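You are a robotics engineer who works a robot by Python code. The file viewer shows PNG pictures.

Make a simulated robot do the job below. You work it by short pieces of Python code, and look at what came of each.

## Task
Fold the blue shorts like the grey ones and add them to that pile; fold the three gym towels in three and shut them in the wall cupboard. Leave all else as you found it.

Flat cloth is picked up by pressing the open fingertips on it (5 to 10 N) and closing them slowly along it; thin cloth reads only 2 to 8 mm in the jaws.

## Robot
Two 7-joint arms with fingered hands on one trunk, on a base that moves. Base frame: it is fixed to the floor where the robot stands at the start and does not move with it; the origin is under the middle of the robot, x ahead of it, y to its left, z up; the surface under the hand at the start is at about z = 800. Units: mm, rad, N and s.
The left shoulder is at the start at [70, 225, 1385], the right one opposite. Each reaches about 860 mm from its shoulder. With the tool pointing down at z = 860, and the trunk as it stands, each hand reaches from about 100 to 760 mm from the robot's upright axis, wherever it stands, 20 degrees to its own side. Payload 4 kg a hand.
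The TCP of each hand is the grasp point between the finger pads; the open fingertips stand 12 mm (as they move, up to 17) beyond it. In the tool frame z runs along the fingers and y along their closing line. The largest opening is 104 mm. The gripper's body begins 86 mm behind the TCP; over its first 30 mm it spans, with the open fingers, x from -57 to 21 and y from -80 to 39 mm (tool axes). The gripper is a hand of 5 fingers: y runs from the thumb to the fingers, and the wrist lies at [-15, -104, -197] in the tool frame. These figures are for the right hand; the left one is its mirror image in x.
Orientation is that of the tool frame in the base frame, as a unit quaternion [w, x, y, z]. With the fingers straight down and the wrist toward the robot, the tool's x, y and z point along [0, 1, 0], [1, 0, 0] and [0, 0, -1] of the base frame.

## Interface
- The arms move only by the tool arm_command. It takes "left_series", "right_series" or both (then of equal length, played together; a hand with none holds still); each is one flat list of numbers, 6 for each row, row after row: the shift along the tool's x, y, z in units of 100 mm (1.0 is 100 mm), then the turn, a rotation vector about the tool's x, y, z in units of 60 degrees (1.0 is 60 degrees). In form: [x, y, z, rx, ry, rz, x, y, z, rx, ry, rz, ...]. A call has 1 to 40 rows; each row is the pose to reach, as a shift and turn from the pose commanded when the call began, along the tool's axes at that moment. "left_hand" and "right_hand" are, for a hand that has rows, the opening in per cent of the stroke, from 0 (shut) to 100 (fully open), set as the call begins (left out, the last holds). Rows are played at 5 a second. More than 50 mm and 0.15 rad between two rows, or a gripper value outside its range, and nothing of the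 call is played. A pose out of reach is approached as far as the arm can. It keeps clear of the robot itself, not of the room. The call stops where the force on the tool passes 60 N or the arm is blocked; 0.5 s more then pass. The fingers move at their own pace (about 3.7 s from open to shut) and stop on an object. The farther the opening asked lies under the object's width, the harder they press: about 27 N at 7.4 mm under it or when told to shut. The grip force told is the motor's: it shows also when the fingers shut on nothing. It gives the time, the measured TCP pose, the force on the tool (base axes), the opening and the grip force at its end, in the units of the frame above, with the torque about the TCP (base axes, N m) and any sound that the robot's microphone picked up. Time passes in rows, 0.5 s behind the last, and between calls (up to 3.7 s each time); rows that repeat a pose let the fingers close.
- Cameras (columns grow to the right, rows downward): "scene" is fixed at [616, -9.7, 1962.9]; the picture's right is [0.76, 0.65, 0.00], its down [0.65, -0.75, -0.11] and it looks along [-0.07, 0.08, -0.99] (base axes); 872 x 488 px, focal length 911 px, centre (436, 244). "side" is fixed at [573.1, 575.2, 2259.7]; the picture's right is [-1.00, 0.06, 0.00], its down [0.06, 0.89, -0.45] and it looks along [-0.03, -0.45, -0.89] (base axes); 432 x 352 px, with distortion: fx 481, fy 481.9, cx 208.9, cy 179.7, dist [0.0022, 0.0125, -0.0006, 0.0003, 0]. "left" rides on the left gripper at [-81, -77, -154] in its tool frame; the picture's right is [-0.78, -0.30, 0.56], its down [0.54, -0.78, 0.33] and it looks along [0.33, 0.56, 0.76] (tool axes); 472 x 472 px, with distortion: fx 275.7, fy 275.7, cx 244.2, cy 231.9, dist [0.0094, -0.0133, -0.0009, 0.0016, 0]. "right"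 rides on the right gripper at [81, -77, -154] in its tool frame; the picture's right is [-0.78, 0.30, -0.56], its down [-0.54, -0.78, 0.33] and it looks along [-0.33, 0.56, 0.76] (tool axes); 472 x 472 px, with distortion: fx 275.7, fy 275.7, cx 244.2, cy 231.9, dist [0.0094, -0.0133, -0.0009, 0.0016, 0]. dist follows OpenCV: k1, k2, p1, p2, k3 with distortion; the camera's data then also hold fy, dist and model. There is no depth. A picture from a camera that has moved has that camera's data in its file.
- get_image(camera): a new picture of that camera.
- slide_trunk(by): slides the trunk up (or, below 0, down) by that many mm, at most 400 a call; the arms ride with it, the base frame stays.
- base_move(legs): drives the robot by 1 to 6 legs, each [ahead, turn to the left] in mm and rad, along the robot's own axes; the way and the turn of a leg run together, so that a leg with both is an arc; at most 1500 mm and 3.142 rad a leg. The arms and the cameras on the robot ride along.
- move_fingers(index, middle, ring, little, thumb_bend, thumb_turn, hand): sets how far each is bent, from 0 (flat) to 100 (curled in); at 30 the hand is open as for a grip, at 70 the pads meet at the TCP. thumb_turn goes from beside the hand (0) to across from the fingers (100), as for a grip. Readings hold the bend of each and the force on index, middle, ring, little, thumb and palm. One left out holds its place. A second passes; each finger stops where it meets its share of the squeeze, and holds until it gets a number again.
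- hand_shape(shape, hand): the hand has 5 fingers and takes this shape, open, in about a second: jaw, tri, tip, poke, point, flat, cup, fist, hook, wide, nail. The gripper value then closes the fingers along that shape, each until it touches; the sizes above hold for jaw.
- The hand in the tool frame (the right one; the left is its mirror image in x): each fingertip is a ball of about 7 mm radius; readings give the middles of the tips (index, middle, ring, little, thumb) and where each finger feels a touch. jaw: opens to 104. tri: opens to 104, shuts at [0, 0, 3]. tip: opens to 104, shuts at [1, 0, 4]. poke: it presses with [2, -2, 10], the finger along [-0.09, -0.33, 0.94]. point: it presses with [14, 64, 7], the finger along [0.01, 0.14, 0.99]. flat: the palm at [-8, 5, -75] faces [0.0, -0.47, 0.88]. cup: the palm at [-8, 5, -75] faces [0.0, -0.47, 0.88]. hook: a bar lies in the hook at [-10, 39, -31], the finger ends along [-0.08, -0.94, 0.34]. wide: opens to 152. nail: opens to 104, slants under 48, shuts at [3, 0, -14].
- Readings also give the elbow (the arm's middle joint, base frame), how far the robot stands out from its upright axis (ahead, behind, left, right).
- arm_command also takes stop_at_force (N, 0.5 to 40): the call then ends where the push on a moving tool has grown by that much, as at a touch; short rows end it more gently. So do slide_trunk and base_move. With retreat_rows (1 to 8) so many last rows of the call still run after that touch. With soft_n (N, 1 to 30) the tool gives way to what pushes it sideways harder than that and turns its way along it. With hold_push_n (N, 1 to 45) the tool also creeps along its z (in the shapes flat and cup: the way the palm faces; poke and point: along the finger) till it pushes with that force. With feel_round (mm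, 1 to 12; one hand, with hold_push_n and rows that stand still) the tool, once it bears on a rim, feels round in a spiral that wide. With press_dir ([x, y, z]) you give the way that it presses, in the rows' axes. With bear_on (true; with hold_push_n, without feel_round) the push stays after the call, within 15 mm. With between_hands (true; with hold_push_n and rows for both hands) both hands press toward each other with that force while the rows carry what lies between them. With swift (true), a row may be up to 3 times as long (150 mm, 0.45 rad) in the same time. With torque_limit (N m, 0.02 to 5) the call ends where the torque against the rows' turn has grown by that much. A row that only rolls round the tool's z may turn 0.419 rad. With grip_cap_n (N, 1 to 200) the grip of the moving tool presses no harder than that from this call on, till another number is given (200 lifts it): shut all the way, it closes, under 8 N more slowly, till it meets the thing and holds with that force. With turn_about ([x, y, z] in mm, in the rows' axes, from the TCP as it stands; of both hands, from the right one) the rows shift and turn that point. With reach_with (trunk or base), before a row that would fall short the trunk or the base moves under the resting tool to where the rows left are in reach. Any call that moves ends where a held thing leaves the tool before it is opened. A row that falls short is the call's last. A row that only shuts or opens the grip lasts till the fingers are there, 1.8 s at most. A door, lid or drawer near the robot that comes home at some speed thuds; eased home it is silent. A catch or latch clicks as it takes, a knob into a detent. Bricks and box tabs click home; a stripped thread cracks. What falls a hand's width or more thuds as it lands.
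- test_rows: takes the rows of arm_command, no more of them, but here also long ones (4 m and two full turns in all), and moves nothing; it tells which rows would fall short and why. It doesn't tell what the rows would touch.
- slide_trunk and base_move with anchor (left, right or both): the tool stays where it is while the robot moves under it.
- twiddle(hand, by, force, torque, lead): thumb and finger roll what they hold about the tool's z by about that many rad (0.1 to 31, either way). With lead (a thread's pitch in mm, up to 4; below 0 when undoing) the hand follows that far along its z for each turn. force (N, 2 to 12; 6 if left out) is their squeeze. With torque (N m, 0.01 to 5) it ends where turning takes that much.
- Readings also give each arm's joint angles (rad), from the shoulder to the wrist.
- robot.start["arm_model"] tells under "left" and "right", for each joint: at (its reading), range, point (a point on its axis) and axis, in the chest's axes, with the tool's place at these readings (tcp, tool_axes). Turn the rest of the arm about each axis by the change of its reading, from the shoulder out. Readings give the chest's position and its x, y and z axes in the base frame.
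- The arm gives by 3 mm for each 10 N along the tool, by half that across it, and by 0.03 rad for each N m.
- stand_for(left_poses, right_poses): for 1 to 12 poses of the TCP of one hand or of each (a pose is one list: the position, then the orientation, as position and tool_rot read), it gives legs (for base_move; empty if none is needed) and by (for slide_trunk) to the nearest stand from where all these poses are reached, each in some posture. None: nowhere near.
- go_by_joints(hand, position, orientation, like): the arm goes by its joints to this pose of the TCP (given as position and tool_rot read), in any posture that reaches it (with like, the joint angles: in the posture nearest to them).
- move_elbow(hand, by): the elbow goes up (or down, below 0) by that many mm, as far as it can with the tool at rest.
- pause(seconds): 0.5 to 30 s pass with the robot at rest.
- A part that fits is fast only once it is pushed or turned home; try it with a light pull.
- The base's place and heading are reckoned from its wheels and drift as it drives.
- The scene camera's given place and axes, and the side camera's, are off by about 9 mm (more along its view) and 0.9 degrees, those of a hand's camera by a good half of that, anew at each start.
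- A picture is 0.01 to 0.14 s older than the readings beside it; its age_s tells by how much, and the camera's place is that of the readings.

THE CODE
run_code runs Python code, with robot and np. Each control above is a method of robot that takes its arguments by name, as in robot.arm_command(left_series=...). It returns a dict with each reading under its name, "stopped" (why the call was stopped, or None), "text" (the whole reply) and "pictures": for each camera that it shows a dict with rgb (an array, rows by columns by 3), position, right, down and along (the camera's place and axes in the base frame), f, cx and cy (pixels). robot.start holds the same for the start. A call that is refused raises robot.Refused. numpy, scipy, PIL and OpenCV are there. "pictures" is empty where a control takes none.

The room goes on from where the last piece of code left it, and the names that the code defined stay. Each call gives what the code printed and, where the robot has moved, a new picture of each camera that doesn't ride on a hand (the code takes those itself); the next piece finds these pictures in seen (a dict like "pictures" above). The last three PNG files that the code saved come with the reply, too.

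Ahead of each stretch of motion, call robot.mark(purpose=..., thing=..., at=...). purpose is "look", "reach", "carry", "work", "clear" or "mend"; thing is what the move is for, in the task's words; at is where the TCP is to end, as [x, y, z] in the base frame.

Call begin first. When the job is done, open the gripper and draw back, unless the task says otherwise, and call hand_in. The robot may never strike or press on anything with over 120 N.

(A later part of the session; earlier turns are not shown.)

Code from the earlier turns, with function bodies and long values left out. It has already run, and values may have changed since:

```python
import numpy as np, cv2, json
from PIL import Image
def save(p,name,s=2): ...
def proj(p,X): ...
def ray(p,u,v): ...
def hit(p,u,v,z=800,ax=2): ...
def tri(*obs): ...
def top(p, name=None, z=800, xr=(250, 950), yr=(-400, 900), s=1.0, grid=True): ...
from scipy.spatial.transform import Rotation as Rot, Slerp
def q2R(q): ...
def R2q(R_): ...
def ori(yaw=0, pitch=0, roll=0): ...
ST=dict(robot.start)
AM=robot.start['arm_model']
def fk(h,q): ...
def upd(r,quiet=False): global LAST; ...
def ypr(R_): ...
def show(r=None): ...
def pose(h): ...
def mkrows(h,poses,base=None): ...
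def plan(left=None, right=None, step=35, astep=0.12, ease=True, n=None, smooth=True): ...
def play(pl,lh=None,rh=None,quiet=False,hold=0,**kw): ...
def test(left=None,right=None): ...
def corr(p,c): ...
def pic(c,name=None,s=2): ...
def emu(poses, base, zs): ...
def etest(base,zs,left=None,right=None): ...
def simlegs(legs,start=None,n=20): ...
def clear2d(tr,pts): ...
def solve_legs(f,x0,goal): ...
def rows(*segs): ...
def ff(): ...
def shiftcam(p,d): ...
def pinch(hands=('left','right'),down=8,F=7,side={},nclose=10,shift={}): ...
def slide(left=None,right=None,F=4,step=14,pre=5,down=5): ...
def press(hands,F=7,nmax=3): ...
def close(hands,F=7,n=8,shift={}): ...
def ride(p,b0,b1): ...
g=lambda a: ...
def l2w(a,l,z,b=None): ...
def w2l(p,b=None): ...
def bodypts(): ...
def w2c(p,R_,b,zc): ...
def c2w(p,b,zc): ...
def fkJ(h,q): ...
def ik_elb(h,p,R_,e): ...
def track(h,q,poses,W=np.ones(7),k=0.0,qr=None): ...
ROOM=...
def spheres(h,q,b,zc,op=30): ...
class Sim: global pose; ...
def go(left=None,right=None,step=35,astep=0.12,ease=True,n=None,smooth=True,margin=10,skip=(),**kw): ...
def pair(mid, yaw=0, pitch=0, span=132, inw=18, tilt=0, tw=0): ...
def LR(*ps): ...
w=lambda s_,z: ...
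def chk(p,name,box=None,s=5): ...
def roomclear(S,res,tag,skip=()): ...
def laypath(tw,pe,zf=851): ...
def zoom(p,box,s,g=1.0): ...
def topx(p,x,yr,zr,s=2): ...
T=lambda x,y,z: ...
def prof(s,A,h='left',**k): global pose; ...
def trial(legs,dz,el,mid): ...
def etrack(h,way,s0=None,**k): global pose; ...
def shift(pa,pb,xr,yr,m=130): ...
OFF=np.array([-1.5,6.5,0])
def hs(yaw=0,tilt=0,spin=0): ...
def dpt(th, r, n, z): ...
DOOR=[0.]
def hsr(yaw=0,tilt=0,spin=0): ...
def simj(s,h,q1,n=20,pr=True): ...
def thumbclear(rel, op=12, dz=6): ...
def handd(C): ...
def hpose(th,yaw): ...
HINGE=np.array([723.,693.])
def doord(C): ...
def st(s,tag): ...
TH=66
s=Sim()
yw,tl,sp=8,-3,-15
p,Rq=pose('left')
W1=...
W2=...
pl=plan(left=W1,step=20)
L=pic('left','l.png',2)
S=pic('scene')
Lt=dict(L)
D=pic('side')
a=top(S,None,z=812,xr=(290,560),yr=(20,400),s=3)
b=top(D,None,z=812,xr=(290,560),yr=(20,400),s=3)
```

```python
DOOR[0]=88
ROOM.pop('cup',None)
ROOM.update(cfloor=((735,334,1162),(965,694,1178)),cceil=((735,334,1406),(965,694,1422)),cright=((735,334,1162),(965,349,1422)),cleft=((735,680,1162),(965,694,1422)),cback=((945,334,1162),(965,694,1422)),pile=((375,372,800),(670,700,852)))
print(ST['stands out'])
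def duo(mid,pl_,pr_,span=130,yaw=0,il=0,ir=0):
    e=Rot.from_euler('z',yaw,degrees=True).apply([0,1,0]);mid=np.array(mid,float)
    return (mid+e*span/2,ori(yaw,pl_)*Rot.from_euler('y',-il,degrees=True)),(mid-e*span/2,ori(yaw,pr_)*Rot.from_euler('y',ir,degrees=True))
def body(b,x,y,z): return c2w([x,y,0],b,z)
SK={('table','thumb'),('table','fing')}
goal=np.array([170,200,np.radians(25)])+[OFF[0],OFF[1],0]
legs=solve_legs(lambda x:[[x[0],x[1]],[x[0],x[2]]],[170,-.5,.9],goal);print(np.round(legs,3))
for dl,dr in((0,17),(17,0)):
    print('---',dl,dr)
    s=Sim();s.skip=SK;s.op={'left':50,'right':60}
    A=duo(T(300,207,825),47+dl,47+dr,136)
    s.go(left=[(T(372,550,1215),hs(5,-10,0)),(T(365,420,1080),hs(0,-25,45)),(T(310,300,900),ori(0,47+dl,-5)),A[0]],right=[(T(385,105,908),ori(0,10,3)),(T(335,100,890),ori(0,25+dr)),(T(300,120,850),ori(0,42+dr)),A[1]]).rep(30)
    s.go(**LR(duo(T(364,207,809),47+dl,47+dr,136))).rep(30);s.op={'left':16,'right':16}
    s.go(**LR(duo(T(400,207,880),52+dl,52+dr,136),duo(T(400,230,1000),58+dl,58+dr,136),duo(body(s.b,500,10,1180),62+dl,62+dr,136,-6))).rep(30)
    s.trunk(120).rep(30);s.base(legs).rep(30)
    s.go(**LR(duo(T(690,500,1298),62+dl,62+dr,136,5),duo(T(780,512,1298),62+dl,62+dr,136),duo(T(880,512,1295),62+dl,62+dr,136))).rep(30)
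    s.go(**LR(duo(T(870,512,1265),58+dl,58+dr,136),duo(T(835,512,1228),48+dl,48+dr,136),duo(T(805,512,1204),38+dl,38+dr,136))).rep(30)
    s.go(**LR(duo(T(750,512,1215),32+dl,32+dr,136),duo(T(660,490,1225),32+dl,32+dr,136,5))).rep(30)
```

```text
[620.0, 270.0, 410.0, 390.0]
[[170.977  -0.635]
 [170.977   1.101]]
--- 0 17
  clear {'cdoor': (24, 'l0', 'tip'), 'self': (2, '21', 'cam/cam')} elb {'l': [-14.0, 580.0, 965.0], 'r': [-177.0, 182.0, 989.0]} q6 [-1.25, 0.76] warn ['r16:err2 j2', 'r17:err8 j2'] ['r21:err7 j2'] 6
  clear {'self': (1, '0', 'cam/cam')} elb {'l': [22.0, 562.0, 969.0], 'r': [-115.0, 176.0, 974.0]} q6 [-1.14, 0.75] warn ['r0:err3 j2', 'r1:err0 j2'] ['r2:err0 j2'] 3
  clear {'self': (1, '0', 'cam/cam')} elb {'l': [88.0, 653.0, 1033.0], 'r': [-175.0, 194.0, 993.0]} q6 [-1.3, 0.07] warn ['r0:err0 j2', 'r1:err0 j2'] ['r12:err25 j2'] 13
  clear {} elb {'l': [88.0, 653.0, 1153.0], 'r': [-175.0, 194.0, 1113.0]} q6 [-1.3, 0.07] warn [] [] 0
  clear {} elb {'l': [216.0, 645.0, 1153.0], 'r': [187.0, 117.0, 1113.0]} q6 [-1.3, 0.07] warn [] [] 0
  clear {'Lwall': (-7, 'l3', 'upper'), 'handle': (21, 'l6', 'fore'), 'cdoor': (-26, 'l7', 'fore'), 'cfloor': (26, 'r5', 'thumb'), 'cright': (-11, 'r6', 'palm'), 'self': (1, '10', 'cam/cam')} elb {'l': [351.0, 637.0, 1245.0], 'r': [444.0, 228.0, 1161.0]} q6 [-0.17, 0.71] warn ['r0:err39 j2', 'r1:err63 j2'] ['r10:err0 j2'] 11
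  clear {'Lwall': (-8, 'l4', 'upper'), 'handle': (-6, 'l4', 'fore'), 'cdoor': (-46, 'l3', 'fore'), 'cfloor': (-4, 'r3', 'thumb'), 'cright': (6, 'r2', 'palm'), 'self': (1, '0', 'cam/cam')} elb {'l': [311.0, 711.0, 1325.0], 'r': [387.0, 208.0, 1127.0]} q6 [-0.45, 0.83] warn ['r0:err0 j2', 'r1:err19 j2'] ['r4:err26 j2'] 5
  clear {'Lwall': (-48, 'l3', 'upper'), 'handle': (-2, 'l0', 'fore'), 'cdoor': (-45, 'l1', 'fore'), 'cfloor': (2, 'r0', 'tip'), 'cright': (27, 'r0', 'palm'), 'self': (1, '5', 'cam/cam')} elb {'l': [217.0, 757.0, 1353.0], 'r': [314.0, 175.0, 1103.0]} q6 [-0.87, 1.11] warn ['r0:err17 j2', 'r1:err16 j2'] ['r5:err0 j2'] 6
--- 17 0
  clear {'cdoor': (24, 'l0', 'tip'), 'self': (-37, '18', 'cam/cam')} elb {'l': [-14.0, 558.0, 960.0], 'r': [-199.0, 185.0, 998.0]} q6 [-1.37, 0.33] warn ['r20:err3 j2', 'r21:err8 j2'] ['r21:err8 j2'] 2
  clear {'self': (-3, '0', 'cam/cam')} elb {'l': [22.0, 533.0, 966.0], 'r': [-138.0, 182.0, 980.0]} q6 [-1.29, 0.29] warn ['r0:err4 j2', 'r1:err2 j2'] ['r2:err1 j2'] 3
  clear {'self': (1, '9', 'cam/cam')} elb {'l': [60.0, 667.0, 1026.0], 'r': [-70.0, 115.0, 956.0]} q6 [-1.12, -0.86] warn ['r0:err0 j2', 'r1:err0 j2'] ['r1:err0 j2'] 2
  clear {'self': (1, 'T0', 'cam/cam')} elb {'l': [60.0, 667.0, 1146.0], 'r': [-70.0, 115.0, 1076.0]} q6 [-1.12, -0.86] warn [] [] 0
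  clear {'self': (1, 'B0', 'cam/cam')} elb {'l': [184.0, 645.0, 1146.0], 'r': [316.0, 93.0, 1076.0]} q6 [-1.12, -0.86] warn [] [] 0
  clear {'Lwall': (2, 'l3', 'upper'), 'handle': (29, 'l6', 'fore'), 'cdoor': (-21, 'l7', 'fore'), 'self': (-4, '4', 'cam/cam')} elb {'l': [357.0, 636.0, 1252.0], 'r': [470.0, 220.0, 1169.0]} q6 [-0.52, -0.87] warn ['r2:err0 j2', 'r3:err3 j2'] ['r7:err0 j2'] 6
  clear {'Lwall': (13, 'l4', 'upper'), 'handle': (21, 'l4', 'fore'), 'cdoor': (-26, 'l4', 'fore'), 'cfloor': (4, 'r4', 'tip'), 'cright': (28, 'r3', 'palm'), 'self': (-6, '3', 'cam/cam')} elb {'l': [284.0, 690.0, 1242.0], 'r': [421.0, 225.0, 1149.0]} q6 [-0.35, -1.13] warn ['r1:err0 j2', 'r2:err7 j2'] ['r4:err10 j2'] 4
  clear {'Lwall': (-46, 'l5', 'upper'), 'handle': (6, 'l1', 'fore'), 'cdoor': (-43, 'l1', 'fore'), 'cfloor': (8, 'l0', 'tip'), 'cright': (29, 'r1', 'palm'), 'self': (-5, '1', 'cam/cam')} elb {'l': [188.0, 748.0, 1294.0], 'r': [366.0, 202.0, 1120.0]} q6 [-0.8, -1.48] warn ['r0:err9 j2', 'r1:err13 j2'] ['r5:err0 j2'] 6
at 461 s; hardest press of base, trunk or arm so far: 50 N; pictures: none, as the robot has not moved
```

```python
def track(h,q,poses,**_):
    q=np.array(q,float);out=[];lo,hi=np.array(AM[h]['range']).T
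    for p,R_ in poses:
        for it in range(6):
            t,Rm,pts,J=fkJ(h,q);e=np.r_[(p-t)/300,Rot.from_matrix(R_.as_matrix()@Rm.T).as_rotvec()]
            Jp=J.T@np.linalg.inv(J@J.T+1e-4*np.eye(6));dq=Jp@e
            if it<4:
                g=np.maximum(0,.25-(q-lo))-np.maximum(0,.25-(hi-q));g[3]=0
                n=np.linalg.svd(J)[2][-1];dq+=n*np.clip(1.2*(n@g),-.04,.04)
            q=np.clip(q+dq,lo,hi)
        out.append(q.copy())
    return out
import copy
def upto(dl,dr):
    s=Sim();s.skip=SK;s.op={'left':50,'right':60}
    A=duo(T(300,207,825),47+dl,47+dr,136)
    s.go(left=[(T(372,550,1215),hs(5,-10,0)),(T(365,420,1080),hs(0,-25,45)),(T(310,310,900),ori(0,47+dl,-5)),A[0]],right=[(T(385,105,908),ori(0,10,3)),(T(335,95,890),ori(0,25+dr)),(T(300,105,850),ori(0,42+dr)),A[1]]).rep(30)
    s.go(**LR(duo(T(364,207,809),47+dl,47+dr,136))).rep(30);s.op={'left':16,'right':16}
    s.go(**LR(duo(T(400,207,880),52+dl,52+dr,136),duo(T(405,215,1000),58+dl,58+dr,136),duo(T(400,225,1180),62+dl,62+dr,136,-6))).rep(30)
    s.trunk(120);s.res={};return s
for dl,dr in((0,17),(17,0)):
  print('=====',dl,dr);s0=upto(dl,dr)
  for st_ in((170,200,25),(190,170,30),(200,150,25),(200,140,35)):
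    print('--',st_);s=copy.deepcopy(s0)
    goal=np.array([st_[0],st_[1],np.radians(st_[2])])+[OFF[0],OFF[1],0]
    legs=solve_legs(lambda x:[[x[0],x[1]],[x[0],x[2]]],[170,-.5,.9],goal);s.base(legs);print('  tcp',s.p['left'][0].round(),s.p['right'][0].round());s.rep(30)
    s.elbow('left',-300);s.res={}
    s.go(**LR(duo(T(700,490,1298),62+dl,62+dr,136,5),duo(T(780,512,1298),62+dl,62+dr,136),duo(T(880,512,1295),62+dl,62+dr,136))).rep(30)
    s.go(**LR(duo(T(870,512,1265),58+dl,58+dr,136),duo(T(835,512,1228),48+dl,48+dr,136),duo(T(805,512,1204),38+dl,38+dr,136))).rep(30)
    s.go(**LR(duo(T(750,512,1215),32+dl,32+dr,136),duo(T(690,480,1225),32+dl,32+dr,136,10))).rep(30)
```

```text
[21.0, 562.0, 969.0], 'r': [-129.0, 113.0, 958.0]} q6 [-1.14, 0.66] warn [] [] 0
  clear {'self': (1, '0', 'cam/cam')} elb {'l': [120.0, 602.0, 1031.0], 'r': [-103.0, 188.0, 978.0]} q6 [-1.24, -0.05] warn ['r11:err1 j2', 'r12:err4 j2'] ['r12:err4 j2'] 2
-- (170, 200, 25)
  tcp [ 658.  472. 1300.] [ 706.  345. 1300.]
  clear {'cright': (12, 'rB20', 'tip'), 'self': (5, 'B0', 'cam/cam')} elb {'l': [267.0, 614.0, 1151.0], 'r': [254.0, 144.0, 1098.0]} q6 [-1.24, -0.05] warn [] [] 0
  clear {'cdoor': (9, 'l6', 'fore'), 'cright': (7, 'r2', 'tip'), 'self': (1, '7', 'cam/cam')} elb {'l': [355.0, 608.0, 1217.0], 'r': [498.0, 182.0, 1161.0]} q6 [-0.16, 0.94] warn ['r0:err16 j2', 'r1:err41 j2'] ['r5:err1 j2'] 6
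  clear {'cdoor': (-17, 'l4', 'fore'), 'cfloor': (5, 'r4', 'tip'), 'self': (1, '0', 'cam/cam')} elb {'l': [304.0, 658.0, 1217.0], 'r': [456.0, 171.0, 1129.0]} q6 [-0.61, 1.16] warn [] [] 0
  clear {'Lwall': (19, 'l2', 'upper'), 'handle': (26, 'l1', 'fore'), 'cdoor': (-21, 'l0', 'fore'), 'cfloor': (9, 'r0', 'tip'), 'cright': (27, 'r4', 'tip'), 'self': (1, '4', 'cam/cam')} elb {'l': [246.0, 674.0, 1194.0], 'r': [430.0, 119.0, 1099.0]} q6 [-1.15, 1.32] warn [] [] 0
-- (190, 170, 30)
  tcp [ 653.  483. 1300.] [ 712.  361. 1300.]
  clear {'frame': (28, 'rB10', 'tip'), 'cright': (-2, 'rB20', 'tip'), 'self': (5, 'B0', 'cam/cam')} elb {'l': [251.0, 591.0, 1151.0], 'r': [279.0, 122.0, 1098.0]} q6 [-1.24, -0.05] warn [] [] 0
  clear {'cdoor': (19, 'l6', 'fore'), 'cright': (1, 'r0', 'tip'), 'self': (1, '7', 'cam/cam')} elb {'l': [350.0, 598.0, 1236.0], 'r': [515.0, 174.0, 1154.0]} q6 [-0.09, 0.99] warn ['r0:err16 j2', 'r1:err40 j2'] ['r5:err0 j2'] 6
  clear {'cdoor': (-7, 'l4', 'fore'), 'cfloor': (5, 'r4', 'tip'), 'self': (1, '0', 'cam/cam')} elb {'l': [297.0, 647.0, 1241.0], 'r': [474.0, 164.0, 1127.0]} q6 [-0.52, 1.22] warn [] [] 0
  clear {'Lwall': (29, 'l2', 'upper'), 'cdoor': (-10, 'l1', 'fore'), 'cfloor': (9, 'r0', 'tip'), 'cright': (27, 'r4', 'tip'), 'self': (1, '4', 'cam/cam')} elb {'l': [228.0, 668.0, 1220.0], 'r': [454.0, 114.0, 1098.0]} q6 [-1.05, 1.39] warn [] [] 0
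-- (200, 150, 25)
  tcp [ 688.  422. 1300.] [ 736.  295. 1300.]
  clear {'Rwall': (12, 'rB10', 'tip'), 'frame': (8, 'rB10', 'tip'), 'cright': (15, 'lB19', 'tip'), 'self': (5, 'B0', 'cam/cam')} elb {'l': [297.0, 564.0, 1151.0], 'r': [284.0, 94.0, 1098.0]} q6 [-1.24, -0.05] warn [] [] 0
  clear {'cdoor': (18, 'l7', 'fore'), 'cright': (5, 'r3', 'tip'), 'self': (1, '8', 'cam/cam')} elb {'l': [352.0, 601.0, 1227.0], 'r': [545.0, 152.0, 1188.0]} q6 [-0.12, 1.15] warn ['r0:err16 j2', 'r1:err43 j2'] ['r6:err0 j2'] 7
  clear {'cdoor': (-8, 'l4', 'fore'), 'cfloor': (5, 'r4', 'tip'), 'self': (1, '0', 'cam/cam')} elb {'l': [298.0, 647.0, 1239.0], 'r': [513.0, 142.0, 1157.0]} q6 [-0.52, 1.36] warn [] [] 0
  clear {'cdoor': (-10, 'l0', 'fore'), 'cfloor': (9, 'r0', 'tip'), 'cright': (27, 'r4', 'tip'), 'self': (1, '4', 'cam/cam')} elb {'l': [224.0, 668.0, 1231.0], 'r': [507.0, 94.0, 1128.0]} q6 [-1.02, 1.55] warn [] [] 0
-- (200, 140, 35)
  tcp [ 635.  493. 1300.] [ 704.  376. 1300.]
  clear {'Rwall': (-7, 'rB10', 'tip'), 'frame': (-11, 'rB10', 'fing'), 'cright': (3, 'rB20', 'tip'), 'self': (5, 'B0', 'cam/cam')} elb {'l': [225.0, 565.0, 1151.0], 'r': [293.0, 100.0, 1098.0]} q6 [-1.24, -0.05] warn [] [] 0
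  clear {'cdoor': (27, 'l6', 'fore'), 'cright': (4, 'r0', 'tip'), 'self': (1, '8', 'cam/cam')} elb {'l': [346.0, 581.0, 1270.0], 'r': [527.0, 168.0, 1153.0]} q6 [0.04, 1.03] warn ['r0:err13 j2', 'r1:err32 j2'] ['r5:err1 j2'] 6
  clear {'cdoor': (5, 'l4', 'fore'), 'cfloor': (5, 'r4', 'tip'), 'self': (1, '0', 'cam/cam')} elb {'l': [291.0, 632.0, 1283.0], 'r': [486.0, 159.0, 1128.0]} q6 [-0.36, 1.26] warn [] [] 0
  clear {'cdoor': (-2, 'l1', 'fore'), 'cfloor': (9, 'r0', 'tip'), 'cright': (27, 'r4', 'tip'), 'self': (1, '4', 'cam/cam')} elb {'l': [209.0, 660.0, 1263.0], 'r': [469.0, 111.0, 1100.0]} q6 [-0.91, 1.43] warn [] [] 0
===== 17 0
  clear {'cdoor': (25, 'l0', 'tip'), 'self': (-23, '18', 'cam/cam')} elb {'l': [-15.0, 558.0, 960.0], 'r': [-205.0, 171.0, 994.0]} q6 [-1.37, 0.25] warn [] [] 0
  clear {'self': (1, '0', 'cam/cam')} elb {'l': [21.0, 533.0, 965.0], 'r': [-146.0, 148.0, 969.0]} q6 [-1.29, 0.18] warn [] [] 0
  clear {'self': (1, '0', 'cam/cam')} elb {'l': [94.0, 614.0, 1018.0], 'r': [-42.0, 114.0, 959.0]} q6 [-1.06, -0.76] warn [] [] 0
-- (170, 200, 25)
  tcp [ 658.  472. 1300.] [ 706.  345. 1300.]
  clear {'cright': (8, 'rB20', 'tip'), 'self': (1, 'B0', 'cam/cam')} elb {'l': [239.0, 613.0, 1138.0], 'r': [342.0, 105.0, 1079.0]} q6 [-1.06, -0.76] warn [] [] 0
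  clear {'cright': (3, 'r0', 'tip'), 'self': (0, '1', 'cam/cam')} elb {'l': [372.0, 511.0, 1180.0], 'r': [523.0, 180.0, 1179.0]} q6 [0.36, -1.09] warn [] [] 0
  clear {'Lwall': (20, 'l4', 'upper'), 'handle': (25, 'l4', 'fore'), 'cdoor': (-23, 'l4', 'fore'), 'cfloor': (5, 'l4', 'tip'), 'self': (1, '0', 'cam/cam')} elb {'l': [282.0, 682.0, 1229.0], 'r': [488.0, 182.0, 1154.0]} q6 [-0.32, -1.38] warn [] [] 0
  clear {'Lwall': (-28, 'l3', 'upper'), 'handle': (9, 'l1', 'fore'), 'cdoor': (-42, 'l1', 'fore'), 'cfloor': (9, 'l0', 'tip'), 'cright': (17, 'r4', 'fing'), 'self': (0, '2', 'cam/cam')} elb {'l': [221.0, 729.0, 1264.0], 'r': [474.0, 145.0, 1127.0]} q6 [-0.93, -1.63] warn [] [] 0
-- (190, 170, 30)
  tcp [ 653.  483. 1300.] [ 712.  361. 1300.]
  clear {'Rwall': (27, 'rB10', 'tip'), 'frame': (26, 'rB10', 'tip'), 'cright': (-6, 'rB20', 'tip'), 'self': (1, 'B0', 'cam/cam')} elb {'l': [223.0, 588.0, 1138.0], 'r': [370.0, 91.0, 1079.0]} q6 [-1.06, -0.76] warn [] [] 0
  clear {'cright': (-2, 'r0', 'tip'), 'self': (1, '2', 'cam/cam')} elb {'l': [374.0, 499.0, 1191.0], 'r': [542.0, 174.0, 1172.0]} q6 [0.41, -1.16] warn [] [] 0
  clear {'cdoor': (-6, 'l4', 'fore'), 'cfloor': (5, 'l4', 'tip'), 'self': (1, '0', 'cam/cam')} elb {'l': [276.0, 656.0, 1235.0], 'r': [505.0, 177.0, 1150.0]} q6 [-0.23, -1.44] warn [] [] 0
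  clear {'Lwall': (-7, 'l3', 'upper'), 'handle': (24, 'l1', 'fore'), 'cdoor': (-28, 'l1', 'fore'), 'cfloor': (9, 'l0', 'tip'), 'cright': (17, 'r4', 'fing'), 'self': (0, '2', 'cam/cam')} elb {'l': [206.0, 709.0, 1287.0], 'r': [495.0, 144.0, 1126.0]} q6 [-0.85, -1.69] warn [] [] 0
-- (200, 150, 25)
  tcp [ 688.  422. 1300.] [ 736.  295. 1300.]
  clear {'Rwall': (9, 'rB10', 'tip'), 'frame': (3, 'rB10', 'tip'), 'cright': (19, 'lB19', 'tip'), 'self': (1, 'B0', 'cam/cam')} elb {'l': [269.0, 563.0, 1138.0], 'r': [372.0, 55.0, 1079.0]} q6 [-1.06, -0.76] warn [] [] 0
  clear {'cright': (-1, 'r1', 'tip'), 'self': (1, '4', 'cam/cam')} elb {'l': [377.0, 502.0, 1171.0], 'r': [567.0, 151.0, 1209.0]} q6 [0.36, -1.27] warn [] [] 0
  clear {'cdoor': (-4, 'l4', 'fore'), 'cfloor': (5, 'l4', 'tip'), 'self': (1, '0', 'cam/cam')} elb {'l': [276.0, 654.0, 1234.0], 'r': [541.0, 151.0, 1184.0]} q6 [-0.22, -1.53] warn [] [] 0
  clear {'Lwall': (2, 'l3', 'upper'), 'handle': (29, 'l1', 'fore'), 'cdoor': (-23, 'l1', 'fore'), 'cfloor': (9, 'l0', 'tip'), 'cright': (17, 'r4', 'fing'), 'self': (0, '2', 'cam/cam')} elb {'l': [200.0, 700.0, 1290.0], 'r': [536.0, 118.0, 1158.0]} q6 [-0.81, -1.77] warn [] [] 0
-- (200, 140, 35)
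  tcp [ 635.  493. 1300.] [ 704.  376. 1300.]
  clear {'Rwall': (-11, 'rB10', 'fing'), 'frame': (-11, 'rB10', 'fing'), 'cright': (1, 'rB20', 'tip'), 'self': (1, 'B0', 'cam/cam')} elb {'l': [197.0, 559.0, 1138.0], 'r': [387.0, 77.0, 1079.0]} q6 [-1.06, -0.76] warn [] [] 0
  clear {'cright': (4, 'r0', 'tip'), 'self': (0, '1', 'cam/cam')} elb {'l': [379.0, 482.0, 1217.0], 'r': [556.0, 168.0, 1172.0]} q6 [0.51, -1.21] warn [] [] 0
  clear {'cdoor': (20, 'l4', 'fore'), 'cfloor': (5, 'l4', 'tip'), 'self': (1, '0', 'cam/cam')} elb {'l': [272.0, 619.0, 1237.0], 'r': [515.0, 174.0, 1150.0]} q6 [-0.11, -1.46] warn [] [] 0
  clear {'Lwall': (18, 'l4', 'upper'), 'cdoor': (-9, 'l1', 'fore'), 'cfloor': (9, 'l0', 'tip'), 'cright': (17, 'r4', 'fing'), 'self': (0, '2', 'cam/cam')} elb {'l': [194.0, 684.0, 1319.0], 'r': [505.0, 143.0, 1127.0]} q6 [-0.76, -1.72] warn [] [] 0
at 461 s; hardest press of base, trunk or arm so far: 50 N; pictures: none, as the robot has not moved
```

```python
def upto(dl,dr,up):
    s=Sim();s.skip=SK;s.op={'left':50,'right':60}
    A=duo(T(300,207,825),47+dl,47+dr,136)
    s.go(left=[(T(372,550,1215),hs(5,-10,0)),(T(365,420,1080),hs(0,-25,45)),(T(310,310,900),ori(0,47+dl,-5)),A[0]],right=[(T(385,105,908),ori(0,10,3)),(T(335,95,890),ori(0,25+dr)),(T(300,105,850),ori(0,42+dr)),A[1]])
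    s.go(**LR(duo(T(364,207,809),47+dl,47+dr,136)));s.op={'left':16,'right':16};s.res={}
    s.go(**LR(duo(T(400,207,880),50+dl,50+dr,136),duo(T(400,215,1000),54+dl,54+dr,136),duo(T(370,235,1298-up),55+dl,55+dr,136,-6))).rep(30)
    s.trunk(up);s.res={};return s
def rp(s,tag):
    print('  ',tag,{k:v for k,v in s.res.items() if v[0]<30 and (k!='self' or v[0]<0)},'L',c2w(fk('left',s.q['left'])[2][3],s.b,s.zc).round(),'R',c2w(fk('right',s.q['right'])[2][3],s.b,s.zc).round(),'q4',s.q['left'][3].round(2),s.q['right'][3].round(2),'q6',s.q['left'][5].round(2),s.q['right'][5].round(2),s.warn[-1:]);s.res={};s.warn=[]
def mklegs(st_,start=None):
    goal=np.array([st_[0],st_[1],np.radians(st_[2])])+[OFF[0],OFF[1],0]
    return solve_legs(lambda x:[[x[0]*.3,x[1]],[x[0]*.45,0],[x[0]*.25,x[2]]],[340,-.4,.8],goal)
for dl,dr in((0,17),):
 for up in(20,120):
  print('=====',dl,dr,up);s0=upto(dl,dr,up)
  for st_ in((170,200,25),(185,170,30),(200,190,30)):
    print('--',st_);s=copy.deepcopy(s0)
    s.base(mklegs(st_));rp(s,'drive')
    s.go(**LR(duo(T(670,470,1298),55+dl,55+dr,136,12),duo(T(730,510,1298),55+dl,55+dr,136)));rp(s,'mouth')
    s.elbow('left',-300);rp(s,'tuck')
    s.go(**LR(duo(T(875,510,1295),55+dl,55+dr,136)));rp(s,'in')
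    s.go(**LR(duo(T(868,510,1265),53+dl,53+dr,136),duo(T(835,510,1228),47+dl,47+dr,136),duo(T(805,510,1204),40+dl,40+dr,136)));rp(s,'lay')
    s.go(**LR(duo(T(750,510,1215),38+dl,38+dr,136),duo(T(690,470,1225),42+dl,42+dr,136,12)));rp(s,'out')
```

```text
===== 0 17 20
  clear {'self': (1, '0', 'cam/cam')} elb {'l': [178.0, 552.0, 1073.0], 'r': [-15.0, 152.0, 973.0]} q6 [-1.61, -0.78] warn ['r10:err0 j2', 'r11:err0 j2'] ['r13:err0 j2'] 4
-- (170, 200, 25)
   drive {} L [ 342.  595. 1093.] R [349. 151. 993.] q4 2.36 2.42 q6 -1.61 -0.78 []
   mouth {'Lwall': (12, 'l5', 'upper'), 'handle': (26, 'l5', 'fore'), 'cdoor': (-23, 'l5', 'fore')} L [ 277.  690. 1137.] R [ 482.  197. 1060.] q4 1.9 1.74 q6 -0.77 -1.29 []
   tuck {'Lwall': (15, 'lE', 'upper'), 'handle': (27, 'lE', 'fore'), 'cdoor': (-21, 'lE', 'fore')} L [ 350.  533. 1066.] R [ 482.  197. 1060.] q4 1.9 1.74 q6 -1.06 -1.29 []
   in {} L [ 412.  528. 1139.] R [ 551.  181. 1108.] q4 1.27 1.38 q6 -0.71 -1.11 []
   lay {'cfloor': (5, 'r3', 'tip')} L [ 372.  529. 1086.] R [ 498.  183. 1061.] q4 1.54 1.57 q6 -1.04 -1.29 []
   out {'cfloor': (9, 'r0', 'tip'), 'cright': (21, 'r4', 'tip')} L [ 321.  482. 1029.] R [ 483.  123. 1024.] q4 2.16 2.07 q6 -1.33 -1.37 []
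-- (185, 170, 30)
   drive {} L [ 322.  579. 1093.] R [368. 137. 993.] q4 2.36 2.42 q6 -1.61 -0.78 []
   mouth {'cdoor': (-10, 'l5', 'fore')} L [ 262.  669. 1148.] R [ 494.  196. 1060.] q4 1.83 1.73 q6 -0.68 -1.33 []
   tuck {'cdoor': (-9, 'lE', 'fore')} L [ 346.  515. 1074.] R [ 494.  196. 1060.] q4 1.83 1.73 q6 -1.05 -1.33 []
   in {} L [ 408.  510. 1152.] R [ 567.  178. 1103.] q4 1.17 1.41 q6 -0.69 -1.16 []
   lay {'cfloor': (5, 'r3', 'tip')} L [ 369.  511. 1096.] R [ 512.  180. 1059.] q4 1.46 1.58 q6 -1.02 -1.33 []
   out {'cfloor': (9, 'r0', 'tip'), 'cright': (21, 'r4', 'tip')} L [ 317.  466. 1034.] R [ 500.  124. 1023.] q4 2.11 2.06 q6 -1.3 -1.42 []
-- (200, 190, 30)
   drive {'cright': (17, 'rB30', 'tip')} L [ 337.  599. 1093.] R [383. 157. 993.] q4 2.36 2.42 q6 -1.61 -0.78 []
   mouth {'Lwall': (19, 'l5', 'upper'), 'cdoor': (-19, 'l5', 'fore'), 'cright': (22, 'r0', 'tip')} L [ 275.  684. 1137.] R [ 502.  206. 1049.] q4 1.92 1.83 q6 -0.75 -1.34 []
   tuck {'Lwall': (22, 'lE', 'upper'), 'cdoor': (-17, 'lE', 'fore')} L [ 356.  524. 1065.] R [ 502.  206. 1049.] q4 1.92 1.83 q6 -1.09 -1.34 []
   in {} L [ 417.  521. 1135.] R [ 574.  186. 1086.] q4 1.29 1.53 q6 -0.74 -1.16 []
   lay {'cfloor': (5, 'r3', 'tip')} L [ 376.  522. 1083.] R [ 513.  189. 1044.] q4 1.56 1.69 q6 -1.06 -1.33 []
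   out {'cfloor': (9, 'r0', 'tip'), 'cright': (21, 'r4', 'tip')} L [ 326.  476. 1027.] R [ 499.  135. 1012.] q4 2.18 2.15 q6 -1.34 -1.42 []
===== 0 17 120
  clear {'self': (1, '0', 'cam/cam')} elb {'l': [117.0, 599.0, 1028.0], 'r': [-131.0, 191.0, 982.0]} q6 [-1.39, -0.23] warn ['r9:err0 j2', 'r10:err3 j2'] ['r12:err6 j2'] 4
-- (170, 200, 25)
   drive {} L [ 265.  610. 1148.] R [ 227.  134. 1102.] q4 2.33 2.3 q6 -1.39 -0.23 []
   mouth {'Lwall': (-8, 'l5', 'upper'), 'cdoor': (-21, 'l5', 'fore'), 'cfloor': (23, 'r3', 'tip'), 'cright': (-7, 'r4', 'tip')} L [ 231.  710. 1235.] R [ 310.  171. 1101.] q4 1.88 1.73 q6 -0.52 0.44 ['r5:err100 j2']
   tuck {'Lwall': (-6, 'lE', 'upper'), 'cdoor': (-21, 'lE', 'fore'), 'cright': (-7, 'rE', 'tip')} L [ 295.  507. 1118.] R [ 310.  171. 1101.] q4 1.88 1.73 q6 -0.84 0.44 []
   in {'cright': (15, 'r0', 'fing')} L [ 382.  517. 1193.] R [ 495.  184. 1160.] q4 1.24 1.28 q6 -0.54 0.95 ['r1:err0 j2']
   lay {'cfloor': (5, 'r3', 'tip')} L [ 336.  507. 1146.] R [ 453.  168. 1127.] q4 1.48 1.44 q6 -0.83 1.14 []
   out {'cfloor': (9, 'r0', 'tip'), 'cright': (21, 'r4', 'tip')} L [ 253.  433. 1091.] R [ 425.   83. 1089.] q4 2.11 1.96 q6 -1.01 1.16 []
-- (185, 170, 30)
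   drive {} L [ 245.  587. 1148.] R [ 248.  110. 1102.] q4 2.33 2.3 q6 -1.39 -0.23 []
   mouth {'Lwall': (18, 'l5', 'upper'), 'cdoor': (-7, 'l5', 'fore'), 'cfloor': (27, 'r3', 'tip'), 'cright': (-7, 'r4', 'tip')} L [ 219.  685. 1246.] R [ 355.  173. 1109.] q4 1.8 1.66 q6 -0.43 0.77 ['r5:err48 j2']
   tuck {'Lwall': (19, 'lE', 'upper'), 'cdoor': (-6, 'lE', 'fore'), 'cright': (15, 'rE', 'tip')} L [ 296.  490. 1126.] R [ 355.  173. 1109.] q4 1.8 1.66 q6 -0.84 0.77 []
   in {} L [ 381.  502. 1206.] R [ 513.  175. 1156.] q4 1.14 1.31 q6 -0.53 1.01 ['r0:err4 j2']
   lay {'cfloor': (5, 'r3', 'tip')} L [ 336.  493. 1156.] R [ 468.  162. 1125.] q4 1.4 1.45 q6 -0.82 1.19 []
   out {'cfloor': (9, 'r0', 'tip'), 'cright': (21, 'r4', 'tip')} L [ 256.  416. 1095.] R [ 446.   79. 1089.] q4 2.06 1.95 q6 -1.01 1.22 []
-- (200, 190, 30)
   drive {'cright': (18, 'rB30', 'tip')} L [ 260.  607. 1148.] R [ 263.  130. 1102.] q4 2.33 2.3 q6 -1.39 -0.23 []
   mouth {'Lwall': (1, 'l5', 'upper'), 'cdoor': (-17, 'l5', 'fore'), 'cright': (1, 'r4', 'tip')} L [ 227.  702. 1237.] R [ 345.  178. 1103.] q4 1.89 1.76 q6 -0.49 0.72 ['r5:err44 j2']
   tuck {'Lwall': (2, 'lE', 'upper'), 'cdoor': (-16, 'lE', 'fore'), 'cright': (19, 'rE', 'tip')} L [ 300.  498. 1117.] R [ 345.  178. 1103.] q4 1.89 1.76 q6 -0.86 0.72 []
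   in {} L [ 387.  509. 1189.] R [ 510.  184. 1139.] q4 1.26 1.44 q6 -0.57 0.98 ['r0:err5 j2']
   lay {'cfloor': (5, 'r3', 'tip')} L [ 341.  499. 1143.] R [ 464.  169. 1112.] q4 1.5 1.56 q6 -0.85 1.17 []
   out {'cfloor': (9, 'r0', 'tip'), 'cright': (21, 'r4', 'tip')} L [ 258.  425. 1089.] R [ 439.   85. 1081.] q4 2.13 2.03 q6 -1.03 1.2 []
at 461 s; hardest press of base, trunk or arm so far: 50 N; pictures: none, as the robot has not moved
```

```python
def upto(dl,dr,up,cz=1250):
    s=Sim();s.skip=SK;s.op={'left':50,'right':60}
    A=duo(T(300,207,825),47+dl,47+dr,136)
    s.go(left=[(T(372,550,1215),hs(5,-10,0)),(T(365,420,1080),hs(0,-25,45)),(T(310,310,900),ori(0,47+dl,-5)),A[0]],right=[(T(385,105,908),ori(0,10,3)),(T(335,95,890),ori(0,25+dr)),(T(300,105,850),ori(0,42+dr)),A[1]])
    s.go(**LR(duo(T(364,207,809),47+dl,47+dr,136)));s.op={'left':16,'right':16};s.res={}
    s.go(**LR(duo(T(400,207,880),50+dl,50+dr,136),duo(T(410,207,1000),54+dl,54+dr,136),duo(T(395,205,cz-up),55+dl,55+dr,136,-12)));rp(s,'lift')
    if up: s.trunk(up)
    s.res={};return s
for dl,dr in((0,17),(17,0)):
 for up in(0,):
  print('=====',dl,dr,up);s0=upto(dl,dr,up)
  for st_,tk in(((185,170,30),1),((190,140,30),1),((190,140,30),0),((200,130,36),0)):
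    print('--',st_,tk);s=copy.deepcopy(s0)
    s.base(mklegs(st_));rp(s,'drive')
    if tk:s.elbow('left',-300);rp(s,'tuck')
    s.go(**LR(duo(T(680,460,1290),55+dl,55+dr,136,10),duo(T(740,508,1298),55+dl,55+dr,136),duo(T(875,510,1295),55+dl,55+dr,136)));rp(s,'in')
    s.go(**LR(duo(T(868,510,1265),53+dl,53+dr,136),duo(T(835,510,1228),47+dl,47+dr,136),duo(T(805,510,1204),40+dl,40+dr,136)));rp(s,'lay')
    s.go(**LR(duo(T(750,510,1215),38+dl,38+dr,136),duo(T(690,470,1225),42+dl,42+dr,136,12)));rp(s,'out')
```

```text
===== 0 17 0
   lift {} L [ 174.  571. 1073.] R [-39. 168. 974.] q4 2.24 2.35 q6 -1.39 -0.62 ['r13:err0 j2']
-- (185, 170, 30) 1
   drive {'cright': (11, 'rB30', 'tip')} L [ 308.  593. 1073.] R [339. 139. 974.] q4 2.24 2.35 q6 -1.39 -0.62 []
   tuck {'cright': (11, 'rE', 'tip')} L [ 307.  438. 1002.] R [339. 139. 974.] q4 2.24 2.35 q6 -1.2 -0.62 []
   in {'cright': (15, 'r0', 'tip')} L [ 400.  547. 1149.] R [ 566.  187. 1089.] q4 1.16 1.42 q6 -0.64 -1.13 ['r2:err0 j2']
   lay {'cfloor': (5, 'r3', 'tip')} L [ 358.  559. 1094.] R [ 517.  187. 1047.] q4 1.46 1.59 q6 -0.97 -1.35 []
   out {'cfloor': (9, 'r0', 'tip'), 'cright': (21, 'r4', 'tip')} L [ 308.  540. 1035.] R [ 511.  135. 1013.] q4 2.1 2.08 q6 -1.32 -1.46 []
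-- (190, 140, 30) 1
   drive {'cright': (17, 'lB28', 'tip')} L [ 313.  563. 1073.] R [344. 109. 974.] q4 2.24 2.35 q6 -1.39 -0.62 []
   tuck {'cright': (21, 'rE', 'tip')} L [ 312.  408. 1002.] R [344. 109. 974.] q4 2.24 2.35 q6 -1.2 -0.62 []
   in {'cright': (19, 'r0', 'tip')} L [ 400.  531. 1155.] R [ 579.  169. 1112.] q4 1.12 1.3 q6 -0.64 -1.21 ['r2:err0 j2']
   lay {'cfloor': (5, 'r3', 'tip')} L [ 355.  545. 1100.] R [ 537.  169. 1068.] q4 1.42 1.47 q6 -0.95 -1.42 []
   out {'cfloor': (9, 'r0', 'tip'), 'cright': (21, 'r4', 'tip')} L [ 301.  532. 1039.] R [ 538.  119. 1034.] q4 2.08 1.97 q6 -1.29 -1.54 []
-- (190, 140, 30) 0
   drive {'cright': (17, 'lB28', 'tip')} L [ 313.  563. 1073.] R [344. 109. 974.] q4 2.24 2.35 q6 -1.39 -0.62 []
   in {'cdoor': (-2, 'l7', 'fore'), 'cright': (19, 'r0', 'tip')} L [ 362.  608. 1211.] R [ 579.  169. 1112.] q4 1.12 1.3 q6 -0.37 -1.21 ['r2:err0 j2']
   lay {'cdoor': (-1, 'l3', 'fore'), 'cfloor': (5, 'r3', 'tip')} L [ 309.  639. 1179.] R [ 537.  169. 1068.] q4 1.42 1.47 q6 -0.65 -1.42 []
   out {'cdoor': (-6, 'l0', 'fore'), 'cfloor': (9, 'r0', 'tip'), 'cright': (21, 'r4', 'tip')} L [ 240.  660. 1147.] R [ 538.  119. 1034.] q4 2.08 1.97 q6 -1.1 -1.54 []
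-- (200, 130, 36) 0
   drive {'Rwall': (21, 'rB20', 'tip'), 'cright': (9, 'rB30', 'tip')} L [ 279.  564. 1073.] R [357. 115. 974.] q4 2.24 2.35 q6 -1.39 -0.62 []
   in {'cdoor': (8, 'l5', 'fore'), 'cright': (12, 'r0', 'tip')} L [ 354.  591. 1235.] R [ 581.  182. 1089.] q4 0.99 1.41 q6 -0.28 -1.18 ['r2:err0 j2']
   lay {'cdoor': (10, 'l3', 'fore'), 'cfloor': (5, 'r3', 'tip')} L [ 301.  625. 1196.] R [ 531.  182. 1048.] q4 1.31 1.56 q6 -0.57 -1.39 []
   out {'cdoor': (4, 'l1', 'fore'), 'cfloor': (9, 'r0', 'tip'), 'cright': (21, 'r4', 'tip')} L [ 226.  649. 1159.] R [ 527.  135. 1015.] q4 2.01 2.04 q6 -1.03 -1.51 []
===== 17 0 0
   lift {} L [ 140.  595. 1046.] R [ 60. 112. 990.] q4 2.21 2.38 q6 -1.09 -1.31 []
-- (185, 170, 30) 1
   drive {'cright': (8, 'rB30', 'tip')} L [ 267.  596. 1046.] R [453. 142. 990.] q4 2.21 2.38 q6 -1.09 -1.31 []
   tuck {'cright': (8, 'rE', 'tip')} L [251. 409. 972.] R [453. 142. 990.] q4 2.21 2.38 q6 -0.67 -1.31 []
   in {'cdoor': (22, 'l5', 'fore'), 'cright': (12, 'r0', 'tip')} L [ 365.  595. 1142.] R [ 595.  193. 1134.] q4 1.16 1.41 q6 -0.1 -1.41 []
   lay {'cdoor': (20, 'l3', 'fore'), 'cfloor': (5, 'l3', 'tip')} L [ 299.  623. 1096.] R [ 554.  199. 1088.] q4 1.51 1.57 q6 -0.42 -1.63 []
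   out {'cdoor': (8, 'l1', 'fore'), 'cfloor': (9, 'l0', 'tip'), 'cright': (16, 'r4', 'fing')} L [ 241.  576. 1019.] R [ 533.  173. 1049.] q4 2.15 2.05 q6 -0.87 -1.76 []
-- (190, 140, 30) 1
   drive {'cright': (18, 'rB30', 'tip')} L [ 272.  566. 1046.] R [458. 112. 990.] q4 2.21 2.38 q6 -1.09 -1.31 []
   tuck {'cright': (18, 'rE', 'tip')} L [256. 379. 972.] R [458. 112. 990.] q4 2.21 2.38 q6 -0.67 -1.31 []
   in {'cdoor': (26, 'l6', 'fore'), 'cright': (15, 'r0', 'tip')} L [ 359.  588. 1158.] R [ 605.  174. 1158.] q4 1.12 1.3 q6 -0.04 -1.45 []
   lay {'cdoor': (23, 'l3', 'fore'), 'cfloor': (5, 'l3', 'tip')} L [ 291.  616. 1113.] R [ 570.  180. 1111.] q4 1.47 1.45 q6 -0.35 -1.66 []
   out {'cdoor': (12, 'l1', 'fore'), 'cfloor': (9, 'l0', 'tip'), 'cright': (16, 'r4', 'fing')} L [ 229.  573. 1032.] R [ 542.  157. 1063.] q4 2.12 1.95 q6 -0.81 -1.77 []
-- (190, 140, 30) 0
   drive {'cright': (18, 'rB30', 'tip')} L [ 272.  566. 1046.] R [458. 112. 990.] q4 2.21 2.38 q6 -1.09 -1.31 []
   in {'cdoor': (1, 'l6', 'fore'), 'cright': (15, 'r0', 'tip')} L [ 357.  593. 1164.] R [ 605.  174. 1158.] q4 1.12 1.3 q6 -0.03 -1.45 []
   lay {'cdoor': (-8, 'l3', 'fore'), 'cfloor': (5, 'l3', 'tip')} L [ 279.  658. 1183.] R [ 570.  180. 1111.] q4 1.47 1.45 q6 -0.26 -1.66 []
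   out {'Lwall': (19, 'l2', 'upper'), 'cdoor': (-16, 'l1', 'fore'), 'cfloor': (9, 'l0', 'tip'), 'cright': (16, 'r4', 'fing')} L [ 202.  677. 1160.] R [ 542.  157. 1063.] q4 2.12 1.95 q6 -0.86 -1.77 []
-- (200, 130, 36) 0
   drive {'Rwall': (17, 'rB20', 'tip'), 'cright': (5, 'rB30', 'tip')} L [ 237.  562. 1046.] R [470. 131. 990.] q4 2.21 2.38 q6 -1.09 -1.31 []
   in {'cdoor': (11, 'l5', 'fore'), 'cright': (9, 'r0', 'tip')} L [ 355.  570. 1175.] R [ 610.  191. 1133.] q4 0.98 1.41 q6 0.05 -1.46 []
   lay {'cdoor': (6, 'l3', 'fore'), 'cfloor': (5, 'l3', 'tip')} L [ 275.  639. 1191.] R [ 567.  196. 1089.] q4 1.37 1.55 q6 -0.2 -1.66 []
   out {'cdoor': (-5, 'l1', 'fore'), 'cfloor': (9, 'l0', 'tip'), 'cright': (16, 'r4', 'fing')} L [ 191.  662. 1166.] R [ 535.  177. 1047.] q4 2.05 2.02 q6 -0.79 -1.76 []
at 461 s; hardest press of base, trunk or arm so far: 50 N; pictures: none, as the robot has not moved
```

```python
YC=207;SP=136;PL,PR=47,64
WL=[(T(372,550,1215),hs(5,-10,0)),(T(365,420,1080),hs(0,-25,45)),(T(312,325,905),ori(0,PL,-5)),(T(300,YC+SP/2+8,822),ori(0,PL)),(T(318,YC+SP/2,810),ori(0,PL))]
WR=[(T(372,105,905),ori(0,14,3)),(T(315,100,872),ori(0,45)),(T(298,120,815),ori(0,PR)),(T(305,YC-SP/2,799),ori(0,PR)),(T(320,YC-SP/2,798),ori(0,PR))]
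s=Sim();s.skip=SK;s.op={'left':54,'right':68};prof(s,dict(left=WL,right=WR));rp(s,'pre')
t=test(left=WL+[(T(364,YC+SP/2,809),ori(0,PL))],right=WR+[(T(361,YC-SP/2,807),ori(0,PR))])
```

```text
elb y [558, 560, 572, 586, 599, 608, 621, 633, 637, 627, 588, 565] q6 [-1.68, -1.71, -1.67, -1.62, -1.57, -1.51, -1.44, -1.36, -1.29, -1.23, -1.23, -1.21]
   pre {'cdoor': (22, 'l0', 'tip')} L [ -6. 572. 964.] R [-162.  114.  964.] q4 1.51 1.33 q6 -1.21 0.72 []
every row is in reach
at 461 s; hardest press of base, trunk or arm so far: 50 N; pictures: scene, side
```

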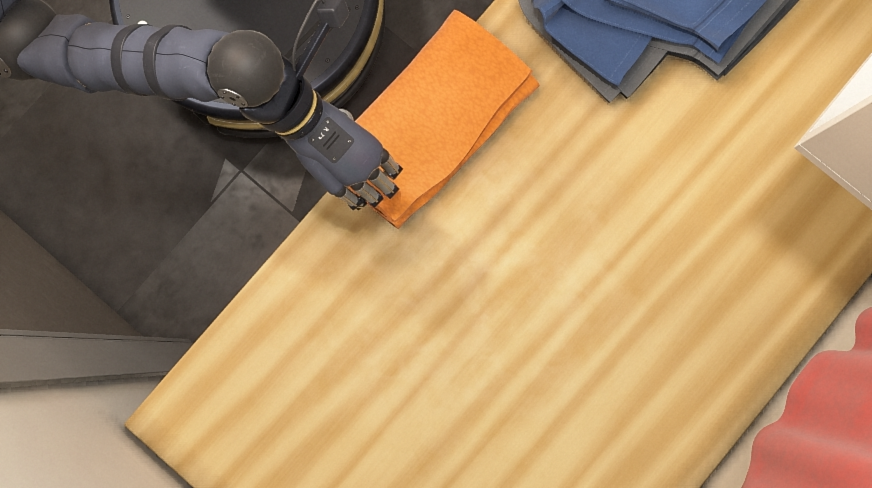

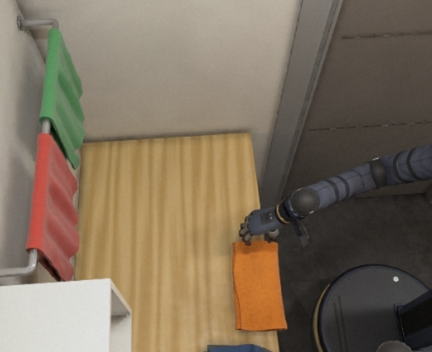

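```python
WL=[(T(375,530,1210),hs(6,-8,-8)),(T(375,370,1080),hs(0,-25,30)),(T(316,305,905),ori(0,PL,-12)),(T(302,YC+SP/2+5,824),ori(0,PL)),(T(318,YC+SP/2,810),ori(0,PL))]
s=Sim();s.skip=SK;s.op={'left':54,'right':68};prof(s,dict(left=WL,right=WR));print(s.res['self']);rp(s,'pre')
robot.mark(purpose='reach',thing='folded orange gym towel',at=[364,214,809])
go(left=WL,right=WR,lh=52,rh=66,skip=SK,margin=3);print(ST['left_joint angles'],ST['right_joint angles'])
L=pic('left');Rr_=pic('right');S=pic('scene');save(np.hstack([L['rgb'],Rr_['rgb']]),'l.png',2);chk(S,'c.png')
```

```text
elb y [554, 536, 530, 528, 527, 536, 564, 592, 614, 624, 590, 568] q6 [-1.68, -1.74, -1.73, -1.71, -1.69, -1.64, -1.54, -1.45, -1.35, -1.26, -1.28, -1.25]
(12, '22', 'cam/cam')
   pre {'cdoor': (24, 'l0', 'tip')} L [  8. 575. 968.] R [-162.  114.  964.] q4 1.51 1.33 q6 -1.25 0.72 []
t 466.8 stopped: None base [-150.9, 282.3, -0.03] chest z 1281.0
  left [315.7, 280.8, 811.3] ypr [ 0.2 46.9 -0.2] F [1.8, 1.6, 3.1] open 52.8 grip 0.1 elb [6.0, 575.0, 969.0]
  right [317.5, 144.7, 797.9] ypr [ 0.3 63.9 -0.1] F [0.9, -1.4, 1.0] open 68.8 grip 0.0 elb [-107.0, -35.0, 963.0]
  extra {"left joints allow a turn about the tool's z of": [4.189, -1.222], "right joints allow a turn about the tool's z of": [1.047, -4.189], 'hardest press of base, trunk or arm so far': '50 N', 'stops so far': 2}
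[0.229, 0.29, -1.318, 1.52, -1.239, -1.253, 1.815] [-0.094, 0.309, -0.777, 1.33, -2.114, -0.972, 2.412]
box (280, 0, 489, 175) mm/px 0.263
at 467 s; hardest press of base, trunk or arm so far: 50 N; pictures: scene, side, l.png, c.png
```

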